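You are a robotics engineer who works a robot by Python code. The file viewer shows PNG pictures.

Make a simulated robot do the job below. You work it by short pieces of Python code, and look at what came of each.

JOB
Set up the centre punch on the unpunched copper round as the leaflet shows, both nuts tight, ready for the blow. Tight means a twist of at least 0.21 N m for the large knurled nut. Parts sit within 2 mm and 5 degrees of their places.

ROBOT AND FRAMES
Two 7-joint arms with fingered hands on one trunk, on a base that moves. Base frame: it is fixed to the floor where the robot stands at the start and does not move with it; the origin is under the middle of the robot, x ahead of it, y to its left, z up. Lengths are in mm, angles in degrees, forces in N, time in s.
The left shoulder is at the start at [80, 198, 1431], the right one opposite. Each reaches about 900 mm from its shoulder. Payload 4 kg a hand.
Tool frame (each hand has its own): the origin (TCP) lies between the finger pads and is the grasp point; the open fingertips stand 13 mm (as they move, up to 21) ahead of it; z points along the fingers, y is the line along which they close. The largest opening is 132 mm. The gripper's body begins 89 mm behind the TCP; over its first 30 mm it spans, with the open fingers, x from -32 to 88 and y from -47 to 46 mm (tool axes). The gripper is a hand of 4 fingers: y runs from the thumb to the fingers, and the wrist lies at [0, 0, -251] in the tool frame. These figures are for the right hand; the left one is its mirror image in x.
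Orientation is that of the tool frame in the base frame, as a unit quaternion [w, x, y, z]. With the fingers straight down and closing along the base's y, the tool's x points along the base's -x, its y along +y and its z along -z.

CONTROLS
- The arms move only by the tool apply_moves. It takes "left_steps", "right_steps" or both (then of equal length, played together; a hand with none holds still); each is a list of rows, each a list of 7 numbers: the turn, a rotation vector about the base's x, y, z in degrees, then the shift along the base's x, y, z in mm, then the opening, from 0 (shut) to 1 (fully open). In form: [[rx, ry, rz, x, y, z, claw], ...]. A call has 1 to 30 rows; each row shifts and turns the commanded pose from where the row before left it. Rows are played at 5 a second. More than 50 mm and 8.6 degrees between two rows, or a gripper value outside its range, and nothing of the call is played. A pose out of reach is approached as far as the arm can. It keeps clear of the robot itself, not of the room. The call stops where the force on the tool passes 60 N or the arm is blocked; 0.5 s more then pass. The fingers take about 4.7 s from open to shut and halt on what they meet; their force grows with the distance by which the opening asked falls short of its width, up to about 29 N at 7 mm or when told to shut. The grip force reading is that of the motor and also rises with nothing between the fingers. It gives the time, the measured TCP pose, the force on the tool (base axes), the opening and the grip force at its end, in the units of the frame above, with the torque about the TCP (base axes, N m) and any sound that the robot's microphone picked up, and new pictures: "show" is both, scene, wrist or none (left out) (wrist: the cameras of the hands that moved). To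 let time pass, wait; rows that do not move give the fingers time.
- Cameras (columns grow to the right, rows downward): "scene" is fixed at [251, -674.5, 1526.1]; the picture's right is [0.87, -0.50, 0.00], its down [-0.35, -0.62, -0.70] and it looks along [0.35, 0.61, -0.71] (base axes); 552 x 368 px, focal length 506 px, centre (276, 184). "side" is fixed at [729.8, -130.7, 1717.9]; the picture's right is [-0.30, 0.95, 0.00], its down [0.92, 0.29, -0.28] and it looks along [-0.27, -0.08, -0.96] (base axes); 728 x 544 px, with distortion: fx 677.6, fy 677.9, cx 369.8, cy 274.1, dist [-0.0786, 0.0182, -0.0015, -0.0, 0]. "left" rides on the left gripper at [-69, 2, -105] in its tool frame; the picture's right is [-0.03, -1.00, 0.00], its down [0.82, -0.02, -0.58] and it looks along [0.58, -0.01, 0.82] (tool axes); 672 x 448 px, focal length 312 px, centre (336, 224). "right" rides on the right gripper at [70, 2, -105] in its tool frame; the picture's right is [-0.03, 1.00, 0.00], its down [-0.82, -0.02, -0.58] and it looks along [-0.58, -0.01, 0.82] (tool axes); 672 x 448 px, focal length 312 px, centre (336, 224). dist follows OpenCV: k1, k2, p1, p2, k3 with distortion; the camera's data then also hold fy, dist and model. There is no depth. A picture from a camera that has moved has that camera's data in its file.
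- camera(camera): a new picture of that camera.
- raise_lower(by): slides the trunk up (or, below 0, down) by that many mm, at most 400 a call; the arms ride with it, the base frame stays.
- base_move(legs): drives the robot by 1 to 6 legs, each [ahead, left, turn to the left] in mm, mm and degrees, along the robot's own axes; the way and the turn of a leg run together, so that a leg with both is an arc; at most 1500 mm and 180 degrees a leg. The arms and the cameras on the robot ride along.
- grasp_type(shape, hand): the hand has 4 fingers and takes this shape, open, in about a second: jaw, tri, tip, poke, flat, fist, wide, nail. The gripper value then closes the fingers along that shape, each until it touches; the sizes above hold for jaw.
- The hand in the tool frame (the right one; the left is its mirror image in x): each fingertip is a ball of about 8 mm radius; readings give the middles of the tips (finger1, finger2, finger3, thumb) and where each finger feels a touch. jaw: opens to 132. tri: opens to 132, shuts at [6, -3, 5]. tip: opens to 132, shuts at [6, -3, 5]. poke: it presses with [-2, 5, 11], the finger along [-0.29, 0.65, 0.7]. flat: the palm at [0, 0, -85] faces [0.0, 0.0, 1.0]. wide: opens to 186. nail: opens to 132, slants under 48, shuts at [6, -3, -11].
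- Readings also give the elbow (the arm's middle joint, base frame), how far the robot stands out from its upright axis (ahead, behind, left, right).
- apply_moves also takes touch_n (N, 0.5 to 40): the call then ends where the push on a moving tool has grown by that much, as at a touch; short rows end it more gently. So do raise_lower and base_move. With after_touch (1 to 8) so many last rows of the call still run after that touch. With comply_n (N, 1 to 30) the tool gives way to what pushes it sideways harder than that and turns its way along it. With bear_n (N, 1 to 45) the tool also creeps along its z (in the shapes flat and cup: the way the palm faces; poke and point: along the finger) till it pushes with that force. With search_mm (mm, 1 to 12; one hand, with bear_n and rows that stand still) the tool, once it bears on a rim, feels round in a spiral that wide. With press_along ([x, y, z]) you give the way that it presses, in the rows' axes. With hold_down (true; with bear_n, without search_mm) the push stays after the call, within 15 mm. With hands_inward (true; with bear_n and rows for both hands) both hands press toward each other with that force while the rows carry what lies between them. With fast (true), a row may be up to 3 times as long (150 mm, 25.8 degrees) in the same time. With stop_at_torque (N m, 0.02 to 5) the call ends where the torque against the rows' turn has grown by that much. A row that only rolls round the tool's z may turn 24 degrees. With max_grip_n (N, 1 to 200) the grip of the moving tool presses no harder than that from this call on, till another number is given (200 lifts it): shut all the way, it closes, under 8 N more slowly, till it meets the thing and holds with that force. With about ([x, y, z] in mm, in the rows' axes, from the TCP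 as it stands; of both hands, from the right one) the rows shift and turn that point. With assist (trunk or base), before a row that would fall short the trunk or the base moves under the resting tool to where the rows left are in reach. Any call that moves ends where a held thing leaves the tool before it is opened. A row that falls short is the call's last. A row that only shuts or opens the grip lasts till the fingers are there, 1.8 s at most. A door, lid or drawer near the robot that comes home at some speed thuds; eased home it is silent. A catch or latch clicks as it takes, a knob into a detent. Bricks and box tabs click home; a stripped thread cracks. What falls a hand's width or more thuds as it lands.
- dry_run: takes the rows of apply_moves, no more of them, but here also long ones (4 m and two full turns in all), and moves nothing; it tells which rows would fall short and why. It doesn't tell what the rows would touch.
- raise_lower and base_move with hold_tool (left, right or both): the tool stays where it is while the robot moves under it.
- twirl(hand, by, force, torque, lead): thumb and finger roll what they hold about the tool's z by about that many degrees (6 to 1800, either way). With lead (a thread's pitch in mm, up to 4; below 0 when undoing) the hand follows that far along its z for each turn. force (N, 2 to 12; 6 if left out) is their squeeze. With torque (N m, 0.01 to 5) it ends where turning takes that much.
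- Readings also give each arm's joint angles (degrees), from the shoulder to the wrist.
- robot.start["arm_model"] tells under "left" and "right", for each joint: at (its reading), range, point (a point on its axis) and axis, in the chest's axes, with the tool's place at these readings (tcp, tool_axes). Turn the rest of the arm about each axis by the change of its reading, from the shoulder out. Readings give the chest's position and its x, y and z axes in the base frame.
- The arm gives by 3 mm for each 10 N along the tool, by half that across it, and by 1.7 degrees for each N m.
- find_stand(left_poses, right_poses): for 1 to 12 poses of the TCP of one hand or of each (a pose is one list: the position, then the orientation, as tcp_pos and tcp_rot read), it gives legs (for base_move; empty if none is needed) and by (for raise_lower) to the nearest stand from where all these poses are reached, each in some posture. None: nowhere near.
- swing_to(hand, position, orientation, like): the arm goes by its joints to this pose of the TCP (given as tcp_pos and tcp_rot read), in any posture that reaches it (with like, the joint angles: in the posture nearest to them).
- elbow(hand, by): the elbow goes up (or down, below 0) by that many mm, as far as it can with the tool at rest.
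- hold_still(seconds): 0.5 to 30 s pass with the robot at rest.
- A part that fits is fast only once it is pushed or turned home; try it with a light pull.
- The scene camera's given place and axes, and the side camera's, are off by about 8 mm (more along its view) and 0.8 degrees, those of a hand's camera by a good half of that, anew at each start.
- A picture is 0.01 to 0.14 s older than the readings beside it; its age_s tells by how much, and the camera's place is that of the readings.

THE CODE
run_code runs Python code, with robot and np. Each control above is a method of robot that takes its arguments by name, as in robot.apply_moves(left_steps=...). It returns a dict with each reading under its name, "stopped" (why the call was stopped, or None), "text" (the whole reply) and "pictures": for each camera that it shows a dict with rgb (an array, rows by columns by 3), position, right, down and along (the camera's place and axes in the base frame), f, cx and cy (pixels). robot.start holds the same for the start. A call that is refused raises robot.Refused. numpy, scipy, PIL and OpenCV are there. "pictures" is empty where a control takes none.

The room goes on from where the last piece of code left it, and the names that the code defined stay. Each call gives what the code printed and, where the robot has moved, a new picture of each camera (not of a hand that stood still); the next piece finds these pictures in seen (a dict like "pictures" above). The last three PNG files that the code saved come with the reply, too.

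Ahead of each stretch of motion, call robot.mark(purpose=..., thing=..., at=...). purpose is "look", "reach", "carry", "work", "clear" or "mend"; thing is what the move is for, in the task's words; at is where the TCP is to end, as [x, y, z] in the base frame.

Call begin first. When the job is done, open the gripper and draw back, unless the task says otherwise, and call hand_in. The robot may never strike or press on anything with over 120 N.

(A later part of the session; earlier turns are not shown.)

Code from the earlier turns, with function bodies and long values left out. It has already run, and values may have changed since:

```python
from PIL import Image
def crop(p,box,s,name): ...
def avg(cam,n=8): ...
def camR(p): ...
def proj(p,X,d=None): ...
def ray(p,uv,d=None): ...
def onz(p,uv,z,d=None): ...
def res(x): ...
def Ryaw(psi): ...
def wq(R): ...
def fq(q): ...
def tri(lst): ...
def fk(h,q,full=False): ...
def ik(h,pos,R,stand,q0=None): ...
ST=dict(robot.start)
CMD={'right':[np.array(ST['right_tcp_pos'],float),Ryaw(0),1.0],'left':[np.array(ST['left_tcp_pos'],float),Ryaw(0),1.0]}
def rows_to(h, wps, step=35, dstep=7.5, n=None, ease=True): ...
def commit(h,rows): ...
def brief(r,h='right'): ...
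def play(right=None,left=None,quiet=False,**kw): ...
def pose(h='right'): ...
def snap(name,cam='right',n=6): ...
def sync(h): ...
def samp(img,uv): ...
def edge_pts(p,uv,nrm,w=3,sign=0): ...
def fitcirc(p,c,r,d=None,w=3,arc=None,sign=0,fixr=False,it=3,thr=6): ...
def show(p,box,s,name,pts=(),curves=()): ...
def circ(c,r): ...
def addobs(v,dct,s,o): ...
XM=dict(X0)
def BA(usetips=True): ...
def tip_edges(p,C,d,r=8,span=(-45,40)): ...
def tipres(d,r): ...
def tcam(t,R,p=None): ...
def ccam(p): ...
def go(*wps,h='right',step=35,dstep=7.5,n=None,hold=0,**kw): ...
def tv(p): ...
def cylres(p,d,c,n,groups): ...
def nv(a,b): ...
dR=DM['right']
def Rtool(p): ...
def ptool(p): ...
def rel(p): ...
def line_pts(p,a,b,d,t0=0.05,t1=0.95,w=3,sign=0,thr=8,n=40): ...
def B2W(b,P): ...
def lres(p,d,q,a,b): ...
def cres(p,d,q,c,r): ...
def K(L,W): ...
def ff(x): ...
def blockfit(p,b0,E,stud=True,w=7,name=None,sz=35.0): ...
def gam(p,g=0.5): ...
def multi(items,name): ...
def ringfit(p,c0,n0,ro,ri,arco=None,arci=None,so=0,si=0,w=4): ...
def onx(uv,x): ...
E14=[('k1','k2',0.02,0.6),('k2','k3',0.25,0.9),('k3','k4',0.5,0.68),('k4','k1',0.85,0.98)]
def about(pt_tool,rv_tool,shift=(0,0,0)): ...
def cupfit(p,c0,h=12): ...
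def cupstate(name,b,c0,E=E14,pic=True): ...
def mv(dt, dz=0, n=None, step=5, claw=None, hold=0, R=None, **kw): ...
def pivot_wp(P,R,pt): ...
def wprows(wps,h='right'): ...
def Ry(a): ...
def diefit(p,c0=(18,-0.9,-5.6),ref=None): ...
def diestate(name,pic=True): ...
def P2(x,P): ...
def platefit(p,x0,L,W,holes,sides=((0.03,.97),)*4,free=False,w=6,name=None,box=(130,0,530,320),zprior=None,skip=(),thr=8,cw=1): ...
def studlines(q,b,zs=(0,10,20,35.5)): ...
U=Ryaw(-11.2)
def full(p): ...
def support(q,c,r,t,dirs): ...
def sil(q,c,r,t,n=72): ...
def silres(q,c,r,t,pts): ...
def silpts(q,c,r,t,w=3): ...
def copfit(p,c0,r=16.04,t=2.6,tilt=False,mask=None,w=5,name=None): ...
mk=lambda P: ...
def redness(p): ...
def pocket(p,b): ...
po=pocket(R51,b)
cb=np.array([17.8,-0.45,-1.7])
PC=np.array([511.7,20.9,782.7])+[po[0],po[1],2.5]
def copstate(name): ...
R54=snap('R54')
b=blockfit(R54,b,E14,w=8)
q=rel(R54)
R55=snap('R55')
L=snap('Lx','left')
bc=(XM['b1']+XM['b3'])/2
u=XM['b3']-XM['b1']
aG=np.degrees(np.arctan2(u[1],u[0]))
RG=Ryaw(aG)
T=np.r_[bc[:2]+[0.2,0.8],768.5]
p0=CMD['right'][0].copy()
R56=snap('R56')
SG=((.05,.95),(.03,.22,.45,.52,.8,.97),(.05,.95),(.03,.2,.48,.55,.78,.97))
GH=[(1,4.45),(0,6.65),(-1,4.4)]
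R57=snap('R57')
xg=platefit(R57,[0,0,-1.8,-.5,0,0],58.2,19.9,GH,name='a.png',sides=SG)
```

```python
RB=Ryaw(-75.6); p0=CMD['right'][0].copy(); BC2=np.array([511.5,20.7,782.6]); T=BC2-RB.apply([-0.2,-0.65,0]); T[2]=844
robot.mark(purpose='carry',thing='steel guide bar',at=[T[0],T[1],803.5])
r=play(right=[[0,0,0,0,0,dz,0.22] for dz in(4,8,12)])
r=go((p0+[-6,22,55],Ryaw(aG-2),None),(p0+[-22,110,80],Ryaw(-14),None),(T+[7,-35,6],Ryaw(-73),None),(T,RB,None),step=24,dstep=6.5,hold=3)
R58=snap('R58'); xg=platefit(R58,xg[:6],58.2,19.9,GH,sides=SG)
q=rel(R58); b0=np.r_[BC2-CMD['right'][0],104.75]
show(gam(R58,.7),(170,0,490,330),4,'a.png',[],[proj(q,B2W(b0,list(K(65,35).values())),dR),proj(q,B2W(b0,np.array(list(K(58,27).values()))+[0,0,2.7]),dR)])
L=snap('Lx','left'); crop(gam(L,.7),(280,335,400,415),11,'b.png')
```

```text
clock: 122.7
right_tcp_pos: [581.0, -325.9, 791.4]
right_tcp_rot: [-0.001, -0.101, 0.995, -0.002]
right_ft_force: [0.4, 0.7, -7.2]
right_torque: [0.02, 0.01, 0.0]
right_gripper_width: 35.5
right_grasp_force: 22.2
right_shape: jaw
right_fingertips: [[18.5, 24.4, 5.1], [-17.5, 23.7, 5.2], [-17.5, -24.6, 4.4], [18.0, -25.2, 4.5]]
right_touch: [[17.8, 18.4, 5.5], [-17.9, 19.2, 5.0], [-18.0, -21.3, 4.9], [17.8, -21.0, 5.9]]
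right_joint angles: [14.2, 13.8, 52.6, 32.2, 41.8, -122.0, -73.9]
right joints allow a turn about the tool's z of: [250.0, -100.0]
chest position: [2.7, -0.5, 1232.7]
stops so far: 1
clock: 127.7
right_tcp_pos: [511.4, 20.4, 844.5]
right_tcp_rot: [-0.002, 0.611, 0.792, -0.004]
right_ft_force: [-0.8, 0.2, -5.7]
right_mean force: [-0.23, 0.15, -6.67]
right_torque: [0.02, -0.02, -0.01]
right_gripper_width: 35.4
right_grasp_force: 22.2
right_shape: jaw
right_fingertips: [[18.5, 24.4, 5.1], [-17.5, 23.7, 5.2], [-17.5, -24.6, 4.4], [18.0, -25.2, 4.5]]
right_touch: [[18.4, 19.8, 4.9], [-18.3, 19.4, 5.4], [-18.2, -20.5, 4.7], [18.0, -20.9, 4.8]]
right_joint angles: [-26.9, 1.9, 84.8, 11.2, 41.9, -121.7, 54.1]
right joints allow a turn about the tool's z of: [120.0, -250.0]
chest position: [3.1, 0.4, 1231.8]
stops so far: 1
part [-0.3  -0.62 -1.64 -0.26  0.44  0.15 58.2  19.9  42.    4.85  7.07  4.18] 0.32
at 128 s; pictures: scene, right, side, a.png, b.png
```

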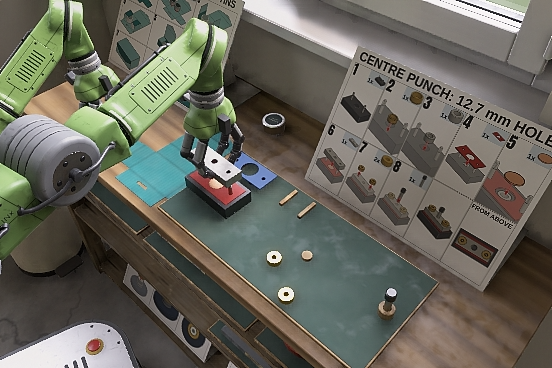

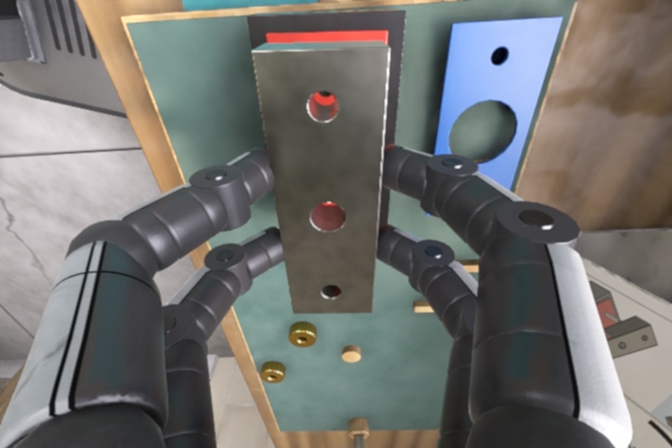

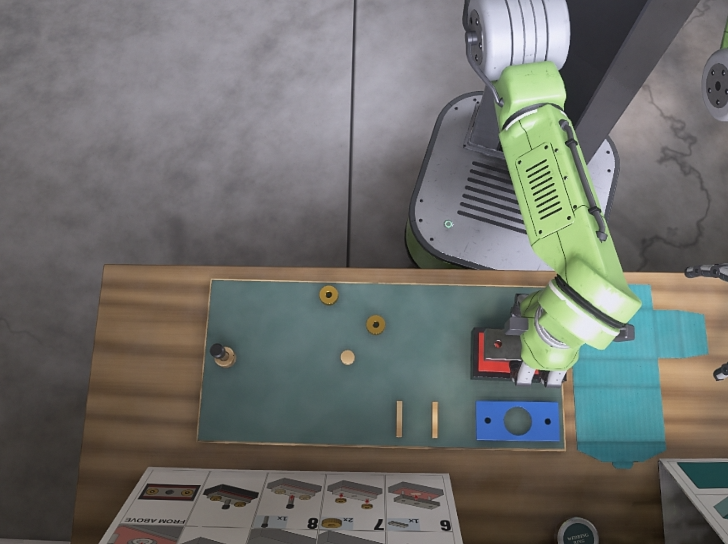

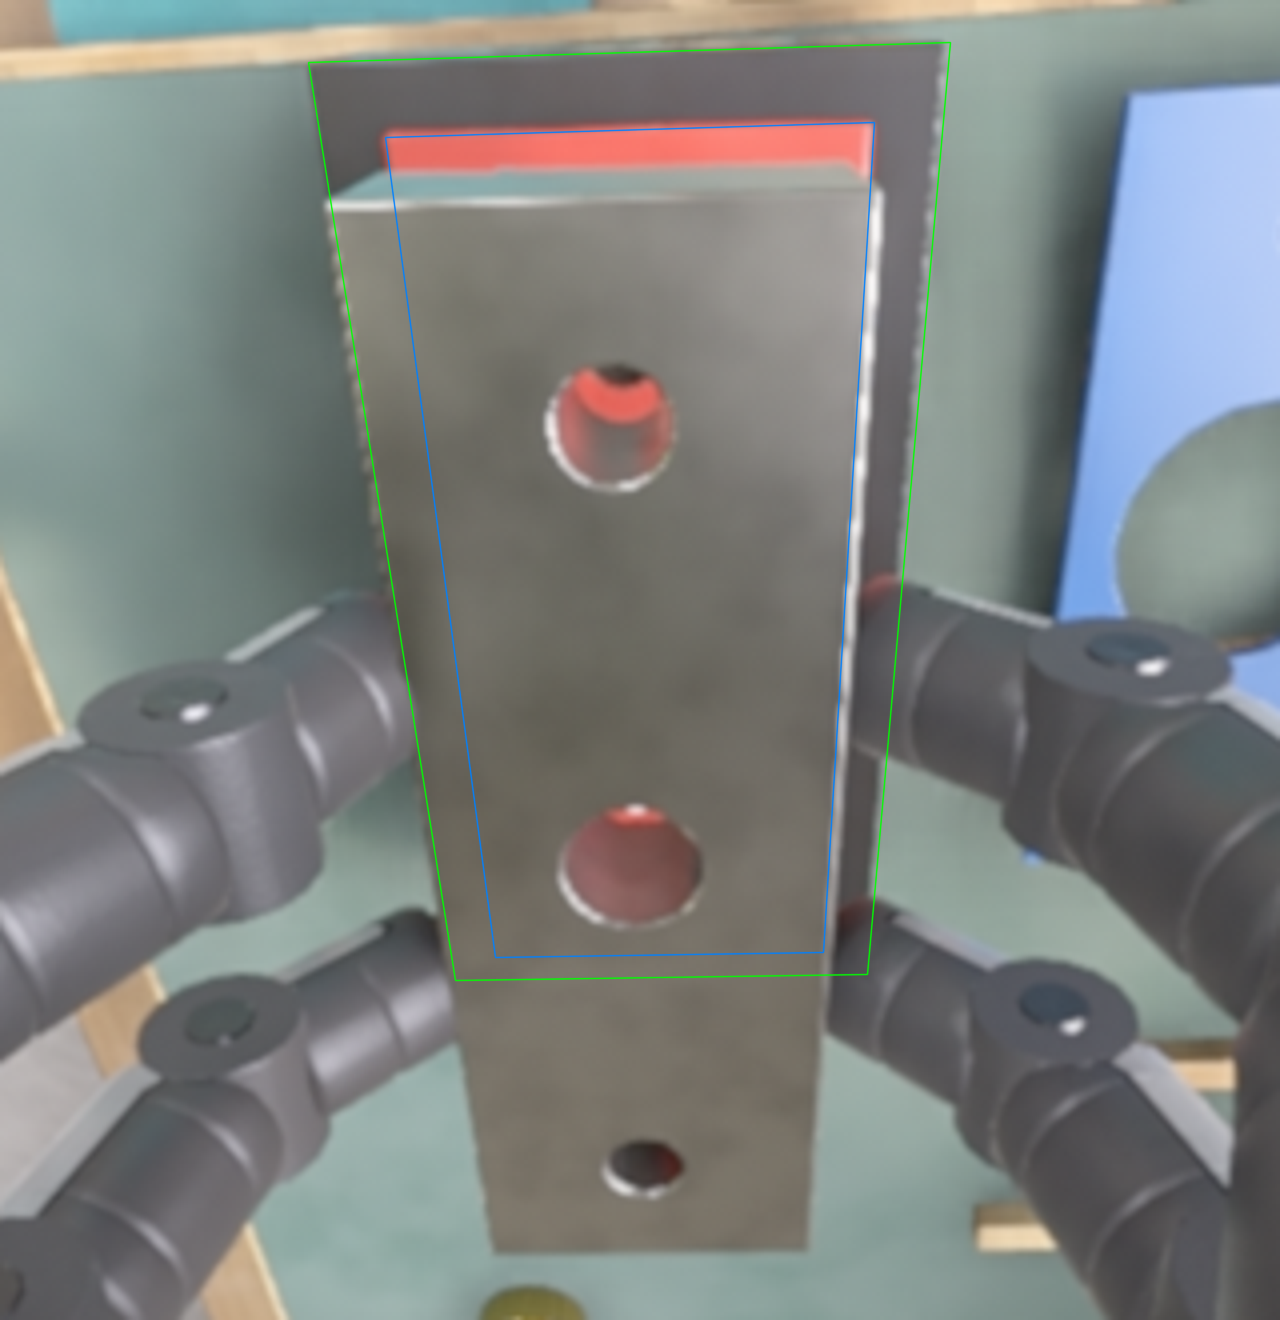

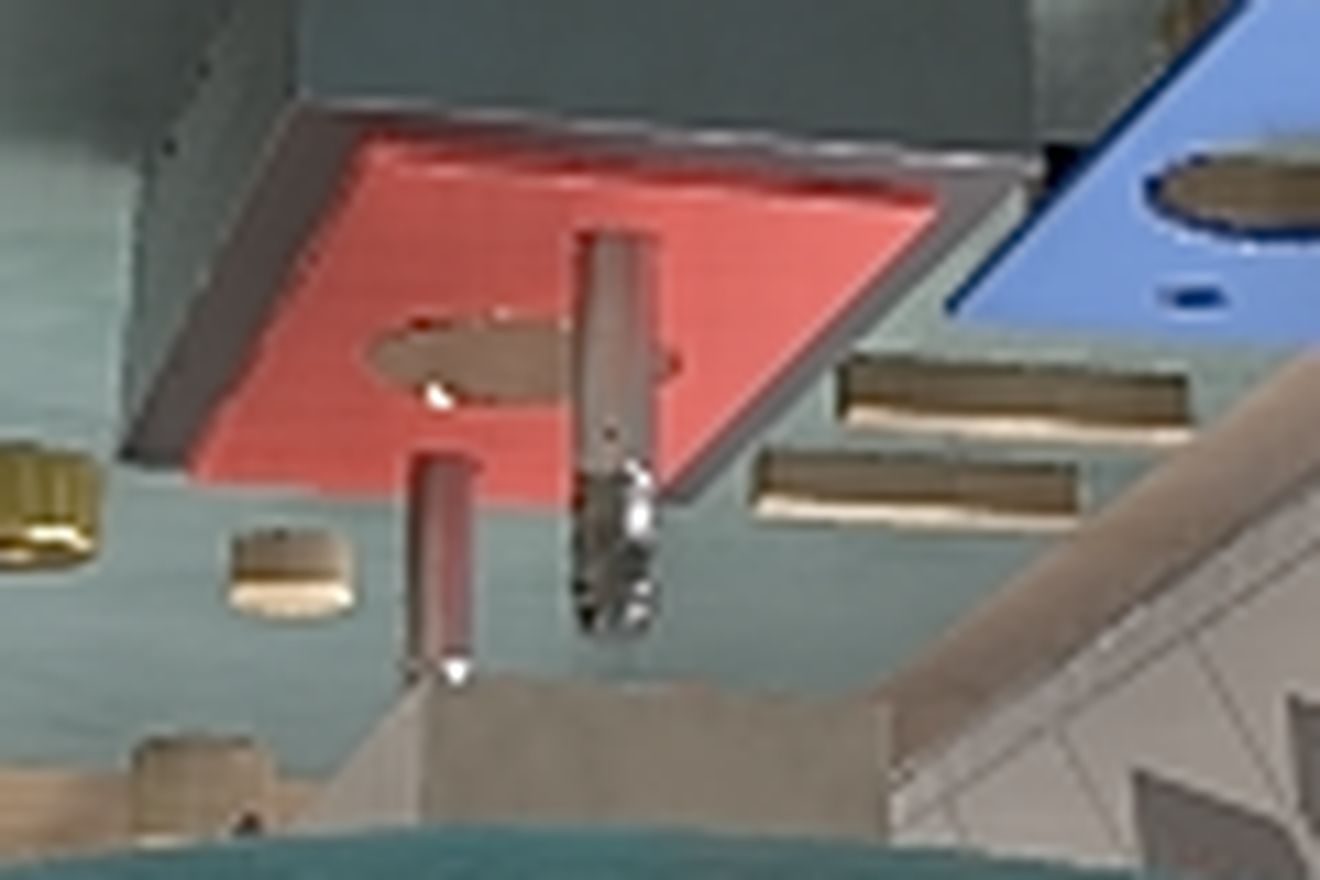

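```python
EB=[('k1','k2',0.88,0.98),('k2','k3',0.03,0.97),('k3','k4',0.02,0.42),('k3','k4',0.66,0.82)]
b=blockfit(R58,b0,EB,w=3)
xg0=np.array([-0.25,-0.63,-1.65,0,0,0.05])
ee=[RB.inv().apply(Rtool(R58).apply(P2(xg0,[sx,0,19.6]))-B2W(b,[sx,0,36.5])) for sx in(42,-42)]; print(ee)
if max(np.hypot(*e[:2]) for e in ee)<0.9:
    p0=CMD['right'][0].copy(); c=-0.6*RB.apply(np.r_[np.mean(ee,0)[:2],0])
    r=play(right=wprows([(p0+c*a+[0,0,z],None,None) for a,z in[(0.6,-2.5),(1,-4.7),(1,-6.2),(1,-7.2),(1,-8.2),(1,-9.2),(1,-10.2),(1,-11.2)]])+[[0,0,0,0,0,0,0.22]]*2,touch_n=4)
    L=snap('Lx','left'); R59=snap('R59'); multi([(gam(R59,.6),(300,84,345,129),10),(gam(L,.7),(300,365,380,410),10)],'a.png')
```

```text
block [ -1.14  -0.41 -62.33 104.7 ] 0.15264993186977266 [40, 40, 40, 36] abs [510.25  19.62 782.39] cmd [510.94  20.65 781.67]
[array([-0.17,  0.52, -7.81]), array([-0.18,  0.35, -7.97])]
clock: 130.1
right_tcp_pos: [510.8, 20.1, 832.8]
right_tcp_rot: [-0.002, 0.611, 0.792, -0.004]
right_ft_force: [0.5, -0.2, -6.4]
right_mean force: [0.23, -0.03, -6.93]
right_torque: [-0.01, 0.02, 0.01]
right_gripper_width: 35.4
right_grasp_force: 21.9
right_shape: jaw
right_fingertips: [[18.5, 24.4, 5.1], [-17.5, 23.7, 5.2], [-17.5, -24.6, 4.4], [18.0, -25.2, 4.5]]
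right_touch: [[18.0, 19.3, 5.6], [-18.5, 19.7, 5.0], [-17.4, -20.5, 4.8], [17.7, -20.9, 5.3]]
right_joint angles: [-26.9, 1.2, 82.0, 15.2, 42.3, -122.4, 54.5]
right joints allow a turn about the tool's z of: [120.0, -250.0]
chest position: [3.3, 1.7, 1227.9]
stops so far: 1
at 130 s; pictures: scene, right, side, a.png
```

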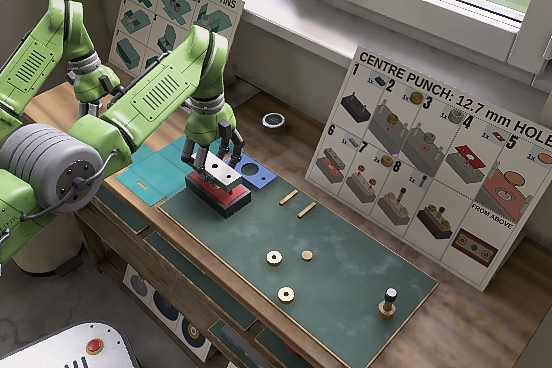

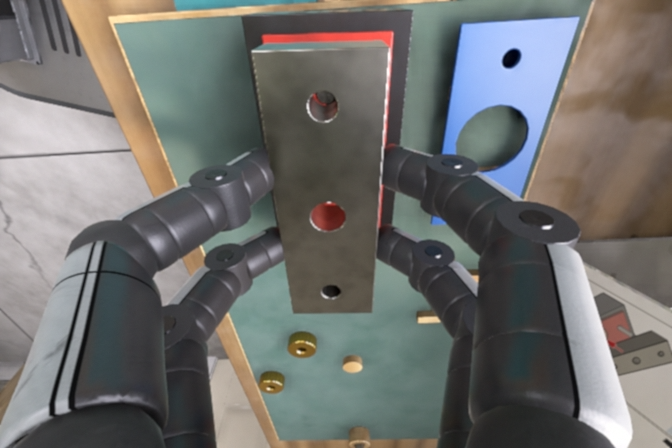

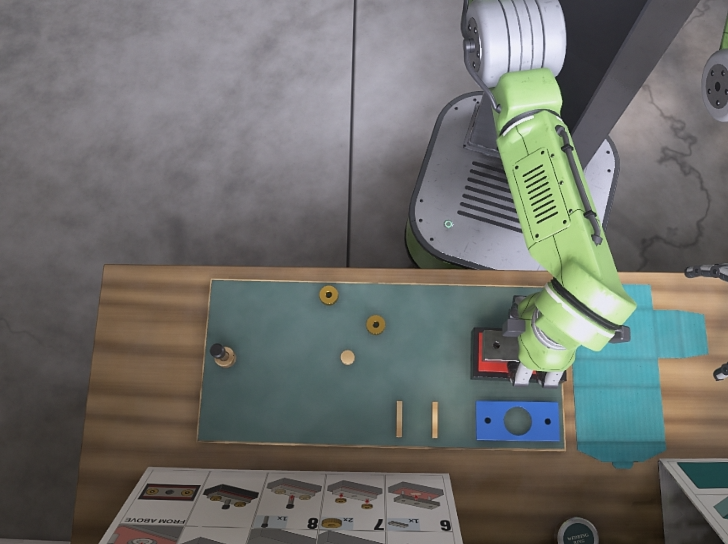

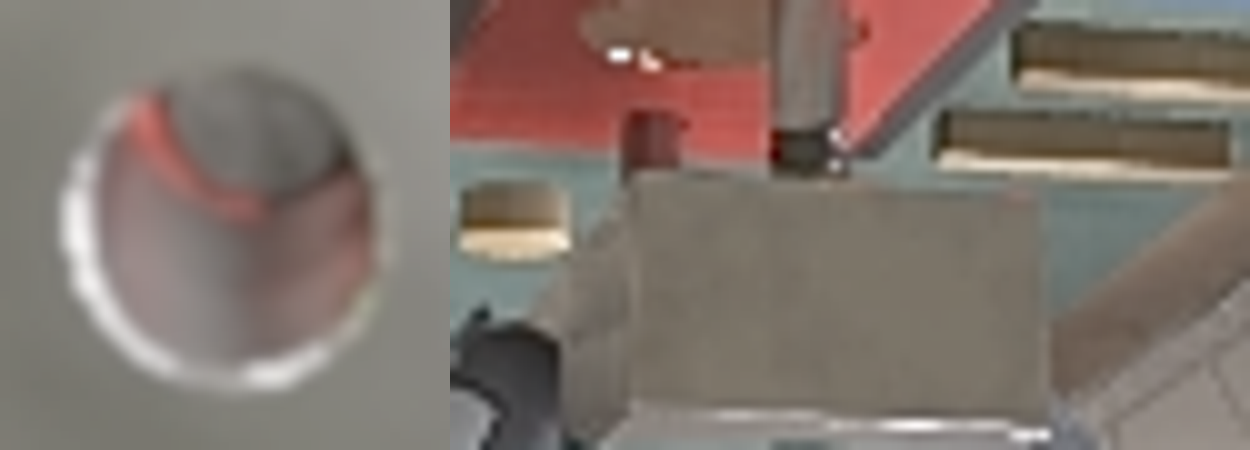

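```python
p0=CMD['right'][0].copy(); c=RB.apply([0,0.2,0])
r=play(right=wprows([(p0+c+[0,0,z],None,None) for z in(-3,-7.5,-12,-16.5,-21,-24.5,-27,-28.5,-29.6,-30.5)])+[[0,0,0,0,0,0,0.22]]*2,touch_n=9)
L=snap('Lx','left'); R60=snap('R60'); crop(gam(L,.7),(280,335,400,415),11,'b.png')
b=blockfit(R60,np.r_[BC2-CMD['right'][0],104.75],[('k1','k2',0.75,0.98),('k2','k3',0.03,0.97),('k3','k4',0.02,0.3)],w=6); xg=platefit(R60,xg[:6],58.2,19.9,GH,sides=SG)
```

```text
clock: 132.6
right_tcp_pos: [511.4, 19.7, 804.1]
right_tcp_rot: [-0.002, 0.611, 0.792, -0.004]
right_ft_force: [-1.0, 0.3, -3.1]
right_mean force: [-0.28, 0.44, -2.98]
right_torque: [0.02, 0.0, 0.01]
right_gripper_width: 35.4
right_grasp_force: 22.2
right_shape: jaw
right_fingertips: [[18.5, 24.4, 5.1], [-17.5, 23.7, 5.2], [-17.5, -24.6, 4.4], [18.0, -25.2, 4.5]]
right_touch: [[17.5, 18.6, 5.5], [-17.6, 18.8, 5.1], [-18.5, -21.4, 4.4], [17.6, -21.4, 4.9]]
right_joint angles: [-26.8, 1.3, 77.6, 16.4, 39.7, -117.7, 51.7]
right joints allow a turn about the tool's z of: [120.0, -240.0]
chest position: [1.3, 1.2, 1229.3]
stops so far: 1
block [ -1.27   0.38 -21.59 104.68] 0.12271459829314643 [40, 40, 40] abs [509.94  19.66 782.1 ] cmd [510.73  21.52 780.71]
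part [-0.69 -0.58 -0.83  0.08  0.12 -0.08 58.2  20.18 42.    4.81  6.59  3.61] 0.42
at 133 s; pictures: scene, right, side, b.png
```

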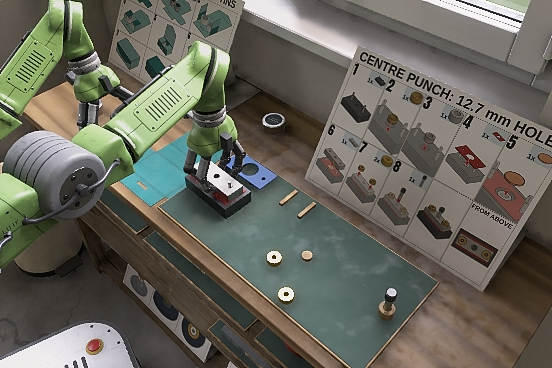

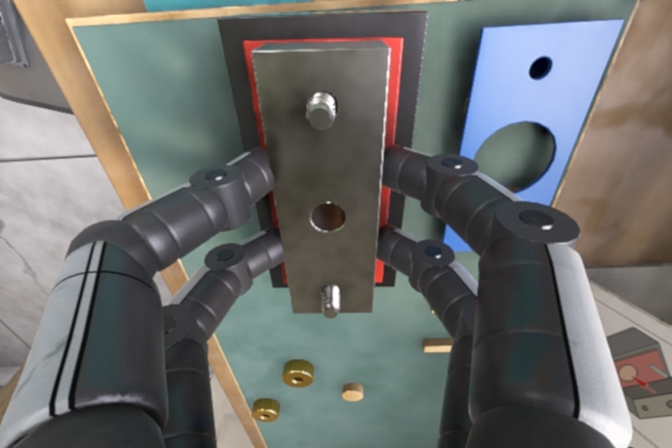

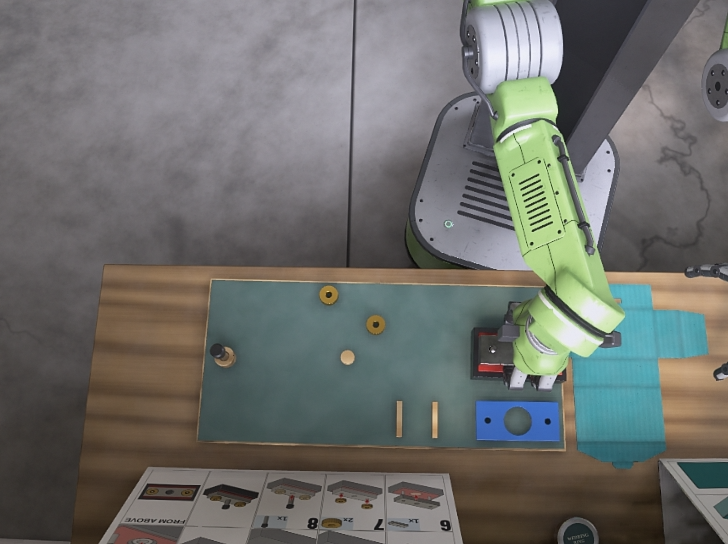

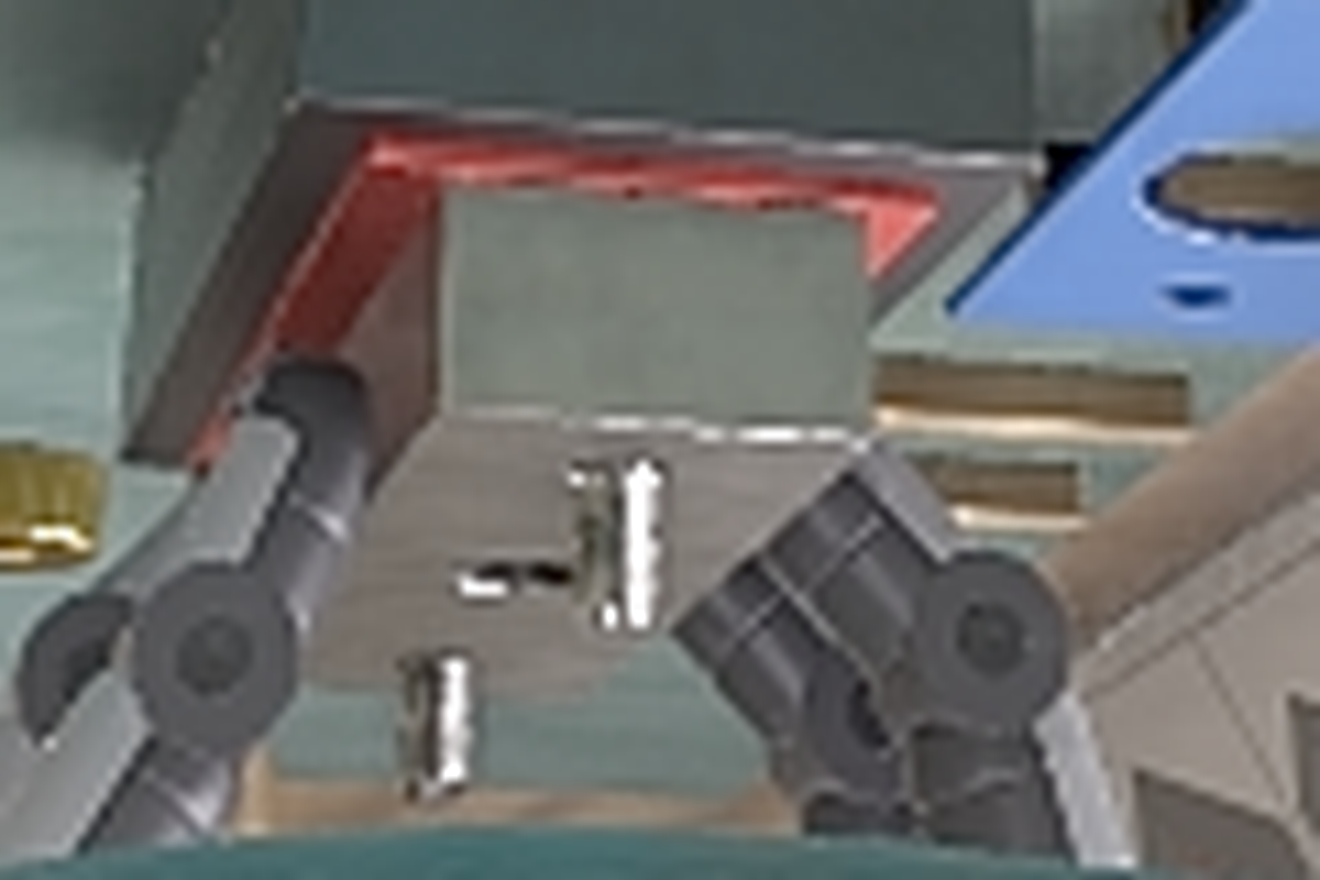

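```python
p0=CMD['right'][0].copy()
robot.mark(purpose='clear',thing='steel guide bar',at=(p0+[0,0,38]).tolist())
r=play(right=[[0,0,0,0,0,0,0.32],[0,0,0,0,0,1,0.38]],quiet=True,max_grip_n=200)
R61=snap('R61'); b=blockfit(R61,np.r_[BC2-CMD['right'][0],104.75],[('k1','k2',0.75,0.98),('k2','k3',0.03,0.97),('k3','k4',0.02,0.3)],w=6)
q=rel(R61); show(gam(R61,.7),(200,10,450,330),4,'b.png',[],[proj(q,B2W(b,np.array(list(K(58,20).values()))+[0,0,22.7]),dR)]+[proj(q,circ(B2W(b,[sx,0,36]),3),dR) for sx in(-42,42)])
RN=Ryaw(14.5); T=np.r_[XM['nutB'][:2]+[0,0.3],765.3]
robot.mark(purpose='reach',thing='first knurled nut',at=T.tolist())
r=go((p0+[0,0,36],None,0.38),(p0+[3,-50,44],Ryaw(-55),0.32),(T+[-2,22,52],Ryaw(8),0.18),(T+[0,0,20],RN,0.17),step=24,dstep=7,hold=2)
R62=snap('R62'); q=rel(R62); c0=XM['nutB']-ptool(R62)
show(gam(R62,.8),(230,110,430,270),7,'a.png',[],[proj(q,circ(c0,14),dR),proj(q,circ(c0-[0,0,12],14),dR),proj(q,circ(c0,4),dR)])
```

```text
block [ -1.1    0.09 -22.14 104.86] 0.1366021819093951 [40, 40, 40] abs [510.23  19.65 782.02] cmd [510.9   21.24 781.16]
clock: 139.1
right_tcp_pos: [526.7, -185.6, 787.2]
right_tcp_rot: [0.001, -0.127, 0.992, -0.001]
right_ft_force: [0.4, -0.1, -0.9]
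right_mean force: [-0.14, -0.26, 0.01]
right_torque: [0.03, -0.01, -0.01]
right_gripper_width: 22.6
right_grasp_force: 0.1
right_shape: jaw
right_fingertips: [[18.0, 19.3, 5.0], [-18.7, 19.2, 5.3], [-18.2, -19.3, 4.5], [18.6, -19.9, 5.2]]
right_joint angles: [-1.5, -9.1, 70.6, 39.1, 43.9, -125.2, -59.2]
right joints allow a turn about the tool's z of: [240.0, -120.0]
chest position: [0.7, -0.0, 1232.3]
stops so far: 1
at 139 s; pictures: scene, right, side, b.png, a.png
```

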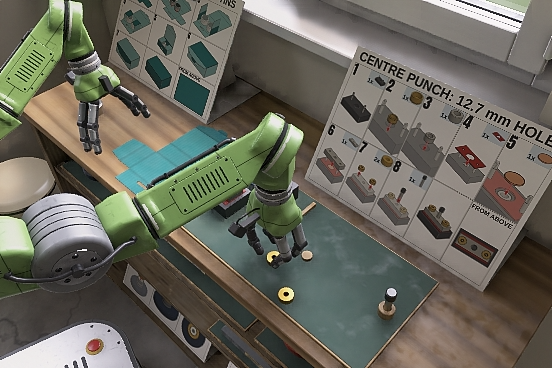

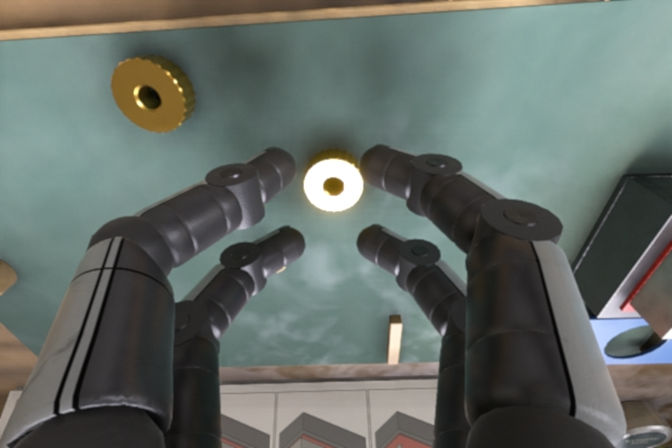

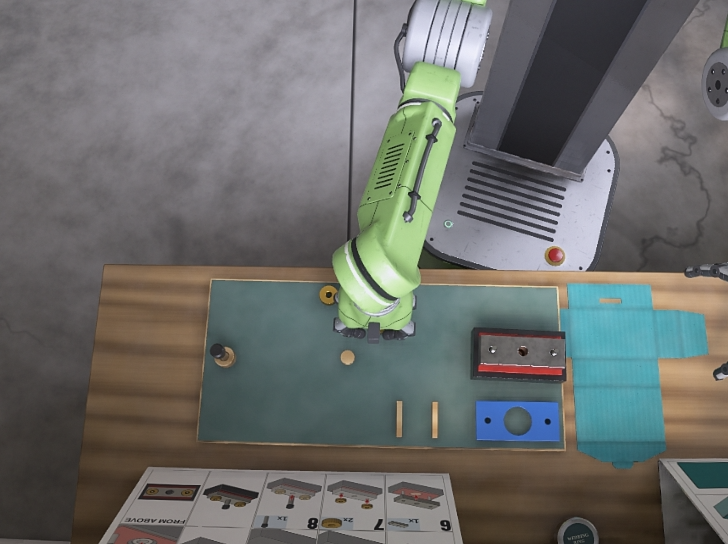

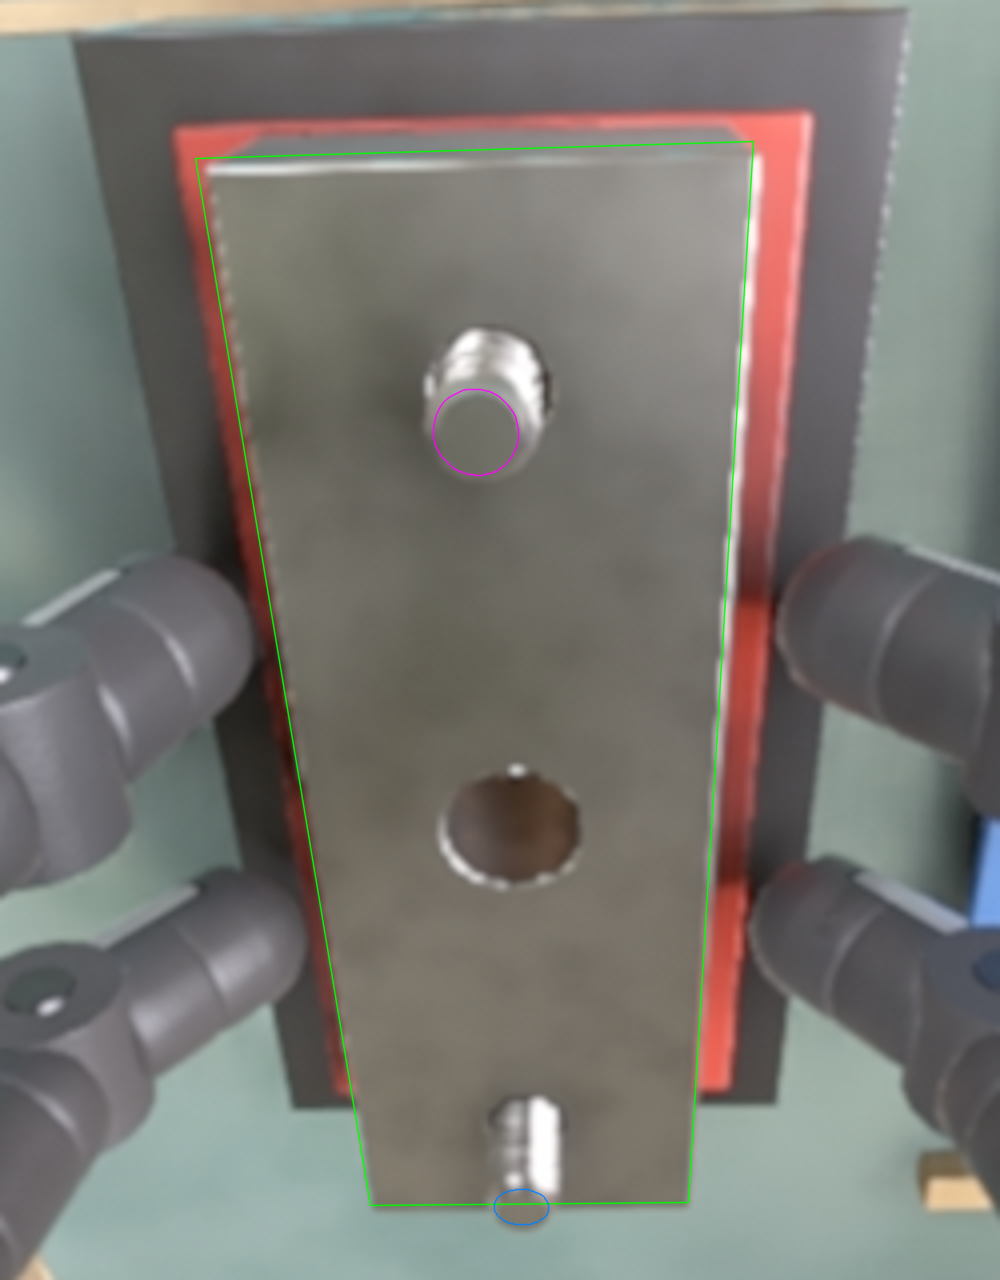

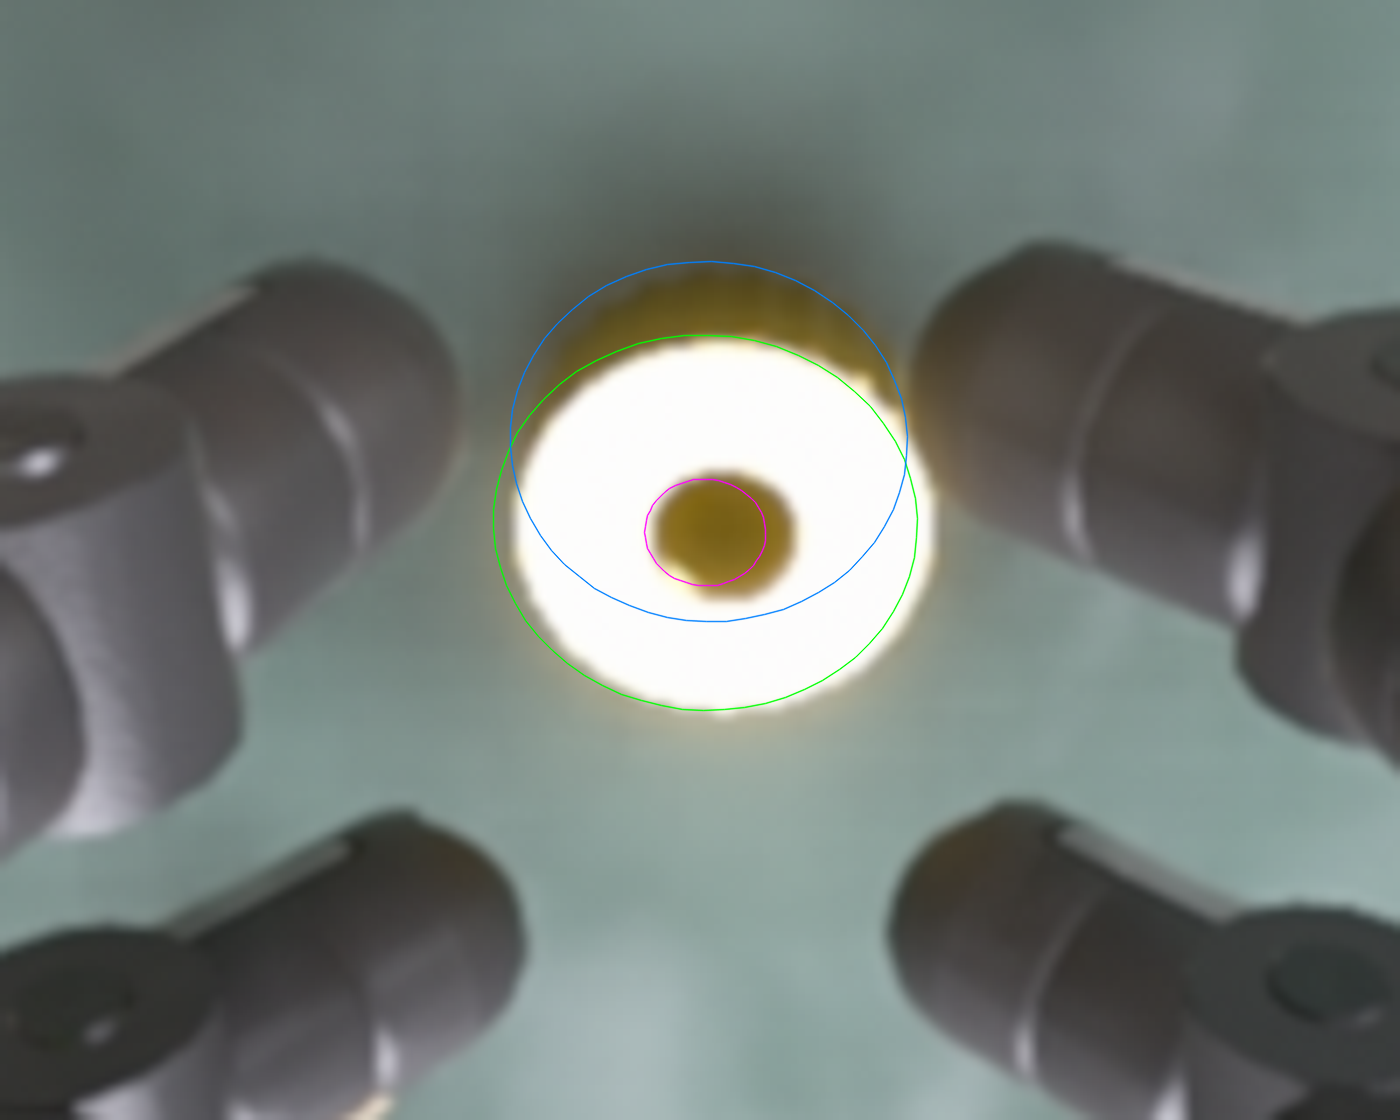

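```python
p=snap('R63')
q=rel(p)
tcp=ptool(p); print(tcp, p['st']['right_tcp_pos'])
zrel=762.3-tcp[2]
c0=np.array([527.55,-185.66,762.3])-tcp
f=fitcirc(q,c0,13.6,dR,w=4)
print(f['c'],f['r'],f['rms'],len(f['pts']))
uv=f['uv']
box=(int(uv[0]-80),int(uv[1]-70),int(uv[0]+80),int(uv[1]+90))
show(p,box,5,'a.png',pts=[f['pts']],curves=[proj(q,circ(f['c'],f['r']),dR)])
Image.fromarray(p['rgb']).save('b.png')
print(ST['text'])
```

```text
[ 526.95 -185.65  787.49] [526.7, -185.6, 787.2]
[  0.71   1.37 -25.19] 13.908308348139597 0.0512703728036108 72
clock: 139.1
left_tcp_pos: [384.3, 274.8, 800.8]
left_tcp_rot: [0.07, 0.843, -0.521, 0.113]
left_ft_force: [0.9, 0.1, -0.5]
left_mean force: [-0.14, 0.28, 0.01]
left_torque: [-0.01, -0.03, 0.02]
left_gripper_width: 131.9
left_grasp_force: 0.0
left_shape: jaw
left_fingertips: [[-17.8, 73.3, 4.8], [17.8, 73.8, 5.7], [18.0, -73.9, 5.1], [-18.3, -74.4, 5.8]]
left_joint angles: [26.5, -28.5, 50.1, 94.5, 131.8, 153.9, -57.8]
left_elbow: [93.9, 203.5, 943.7]
right_tcp_pos: [526.7, -185.6, 787.2]
right_tcp_rot: [0.001, -0.127, 0.992, -0.001]
right_ft_force: [0.4, -0.1, -0.9]
right_mean force: [-0.14, -0.26, 0.01]
right_torque: [0.03, -0.01, -0.01]
right_gripper_width: 22.6
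right_grasp_force: 0.1
right_shape: jaw
right_fingertips: [[18.0, 19.3, 5.0], [-18.7, 19.2, 5.3], [-18.2, -19.3, 4.5], [18.6, -19.9, 5.2]]
right_joint angles: [-1.5, -9.1, 70.6, 39.1, 43.9, -125.2, -59.2]
right_elbow: [218.5, -192.2, 1020.0]
right joints allow a turn about the tool's z of: [240.0, -120.0]
trunk travel left (down, up): [-646.0, 194.0]
robot x, y, heading: [1.3, -1.0, -0.2]
stands out: [587.0, 275.0, 391.0, 275.0]
chest position: [0.7, -0.0, 1232.3]
chest axes: [[1.0, 0.0, -0.0017], [0.0, 1.0, -0.0002], [0.0017, 0.0002, 1.0]]
stops so far: 1
at 139 s; pictures: a.png, b.png
```

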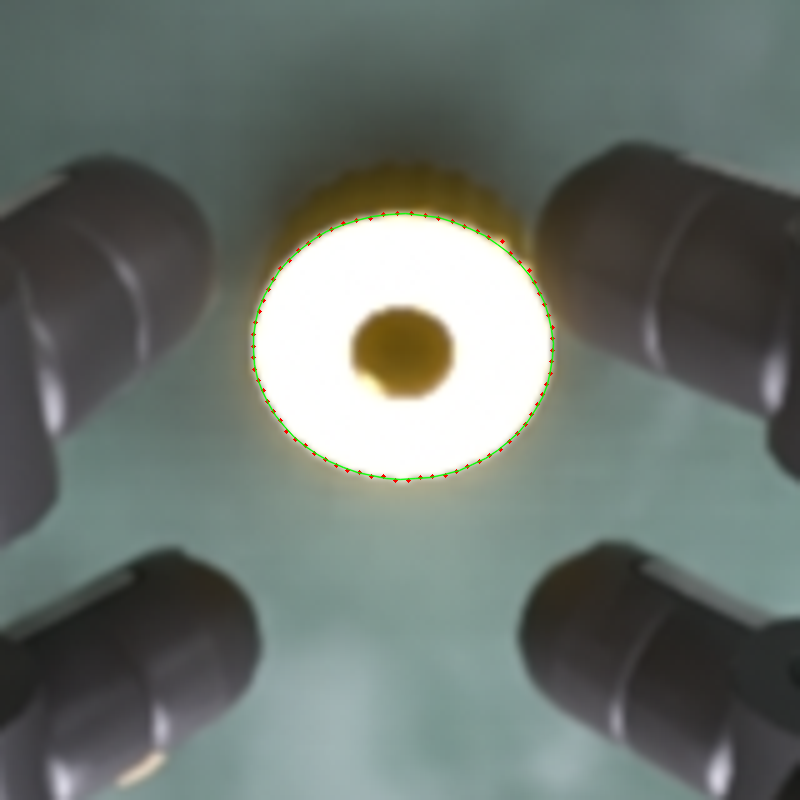

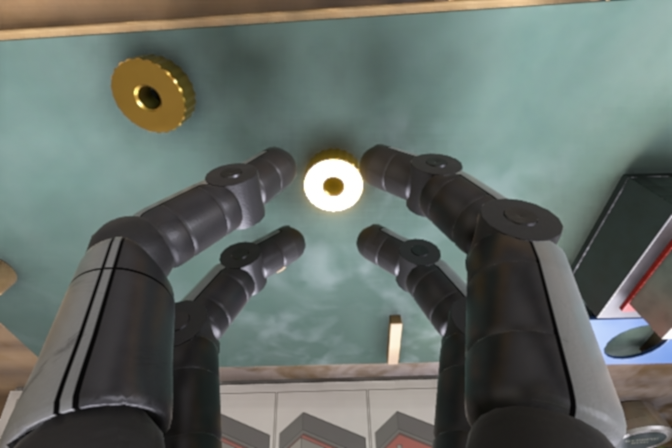

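```python
T=np.array([527.7,-184.4,765.3])
robot.mark(purpose='reach',thing='first knurled nut',at=[float(v) for v in T])
r=go((T,None,0.17),n=4,quiet=True)
p=snap('R64'); tcp=ptool(p); print(tcp)
q=rel(p); f=fitcirc(q,np.array([0,0,762.3-tcp[2]]),13.9,dR,w=5); print(f['c'],f['r'],f['rms'])
uv=f['uv']; box=(int(uv[0]-80),int(uv[1]-70),int(uv[0]+80),int(uv[1]+70))
show(p,box,5,'a.png',pts=[f['pts']],curves=[proj(q,circ(f['c'],f['r']),dR)])
brief(r)
```

```text
[ 527.37 -185.88  766.73]
[ 0.97  0.72 -4.43] 13.871289335229505 0.052444526545007975
clock: 140.2
right_tcp_pos: [526.6, -185.5, 767.1]
right_tcp_rot: [0.0, -0.127, 0.992, -0.001]
right_ft_force: [0.7, 0.0, -0.8]
right_torque: [0.01, 0.01, 0.01]
right_gripper_width: 22.6
right_grasp_force: 0.1
right_shape: jaw
right_fingertips: [[18.0, 19.3, 5.0], [-18.7, 19.2, 5.3], [-18.2, -19.3, 4.5], [18.6, -19.9, 5.2]]
right_joint angles: [-1.6, -8.4, 67.3, 39.4, 41.7, -121.6, -61.2]
right joints allow a turn about the tool's z of: [240.0, -120.0]
chest position: [0.7, -0.0, 1232.3]
stops so far: 1
at 140 s; pictures: scene, right, side, a.png
```

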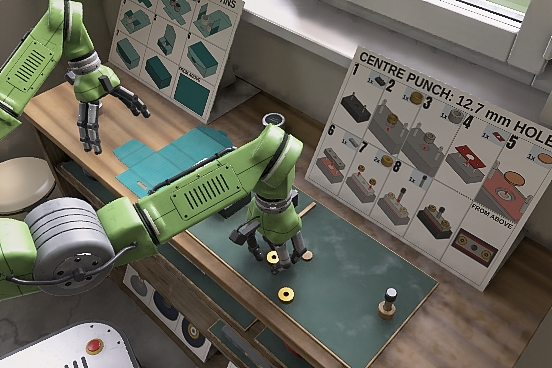

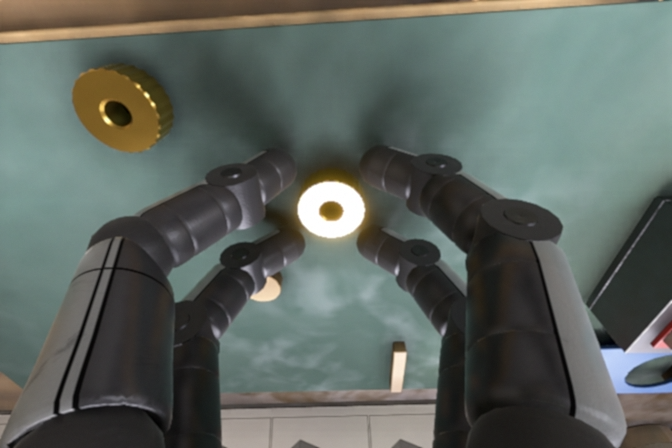

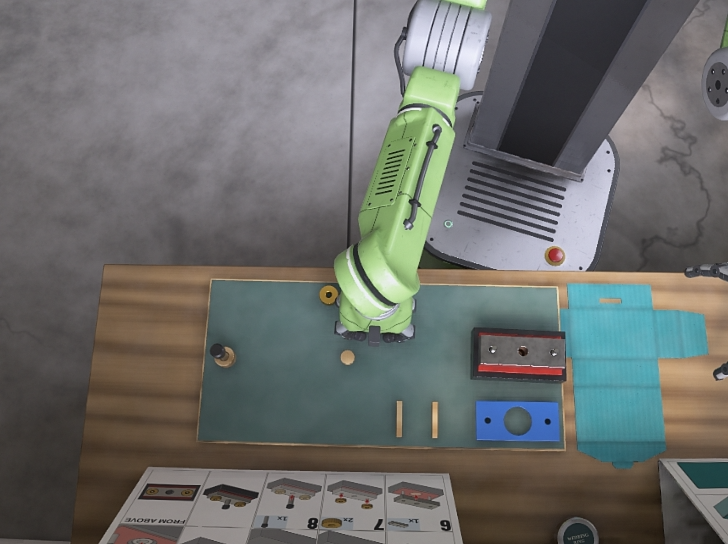

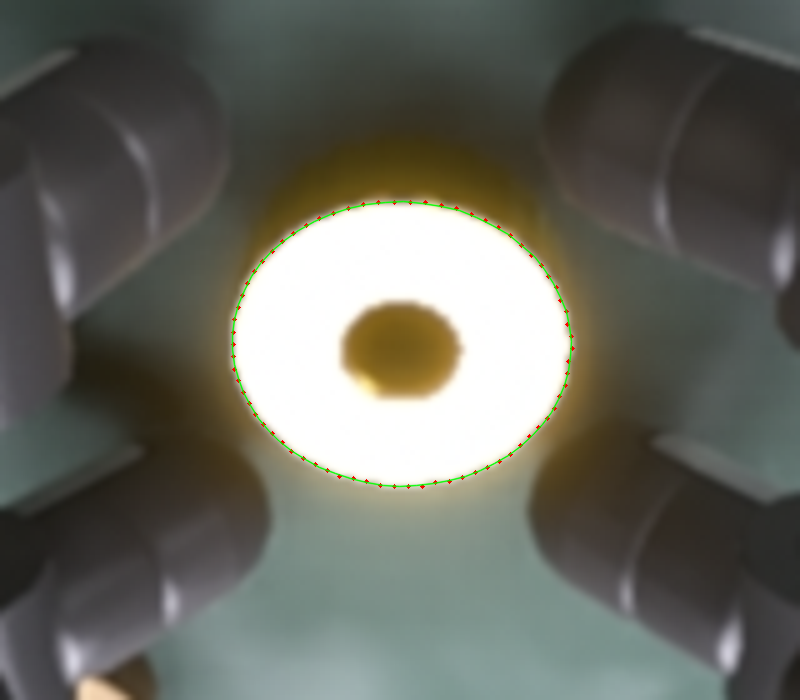

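```python
rows=[[0,0,0,0.8,0.7,-1.9,0.17],[0,0,0,0,0,0,0.12],[0,0,0,0,0,0,0.0],[0,0,0,0,0,0,0.0],[0,0,0,0,0,0,0.0]]
r=play(right=rows)
p=snap('R65'); tcp=ptool(p); print(tcp)
q=rel(p); f=fitcirc(q,np.array([0,0,762.3-tcp[2]]),13.9,dR,w=5); print(f['c'],f['r'],f['rms'])
uv=f['uv']; box=(int(uv[0]-80),int(uv[1]-70),int(uv[0]+80),int(uv[1]+70))
show(p,box,5,'a.png',pts=[f['pts']],curves=[proj(q,circ(f['c'],f['r']),dR)])
```

```text
clock: 142.0
right_tcp_pos: [526.9, -185.2, 764.3]
right_tcp_rot: [0.001, -0.127, 0.992, -0.002]
right_ft_force: [0.1, -0.7, 1.8]
right_mean force: [0.01, -0.07, 0.8]
right_torque: [0.0, -0.03, -0.01]
right_gripper_width: 5.3
right_grasp_force: 0.0
right_shape: jaw
right_fingertips: [[18.0, 2.3, 0.9], [-18.5, 4.2, 1.1], [-17.9, -5.9, 1.9], [19.5, -4.1, 2.3]]
right_touch: [[14.2, 0.2, 3.3], -, -, [15.2, -1.9, 4.0]]
right_joint angles: [-1.7, -8.1, 66.8, 39.3, 41.4, -121.0, -61.4]
right joints allow a turn about the tool's z of: [240.0, -120.0]
chest position: [0.4, 0.1, 1232.4]
stops so far: 1
[ 527.62 -184.86  764.42]
[ 0.94 -0.35 -2.12] 12.21942868123945 0.267569259935426
at 142 s; pictures: scene, right, side, a.png
```

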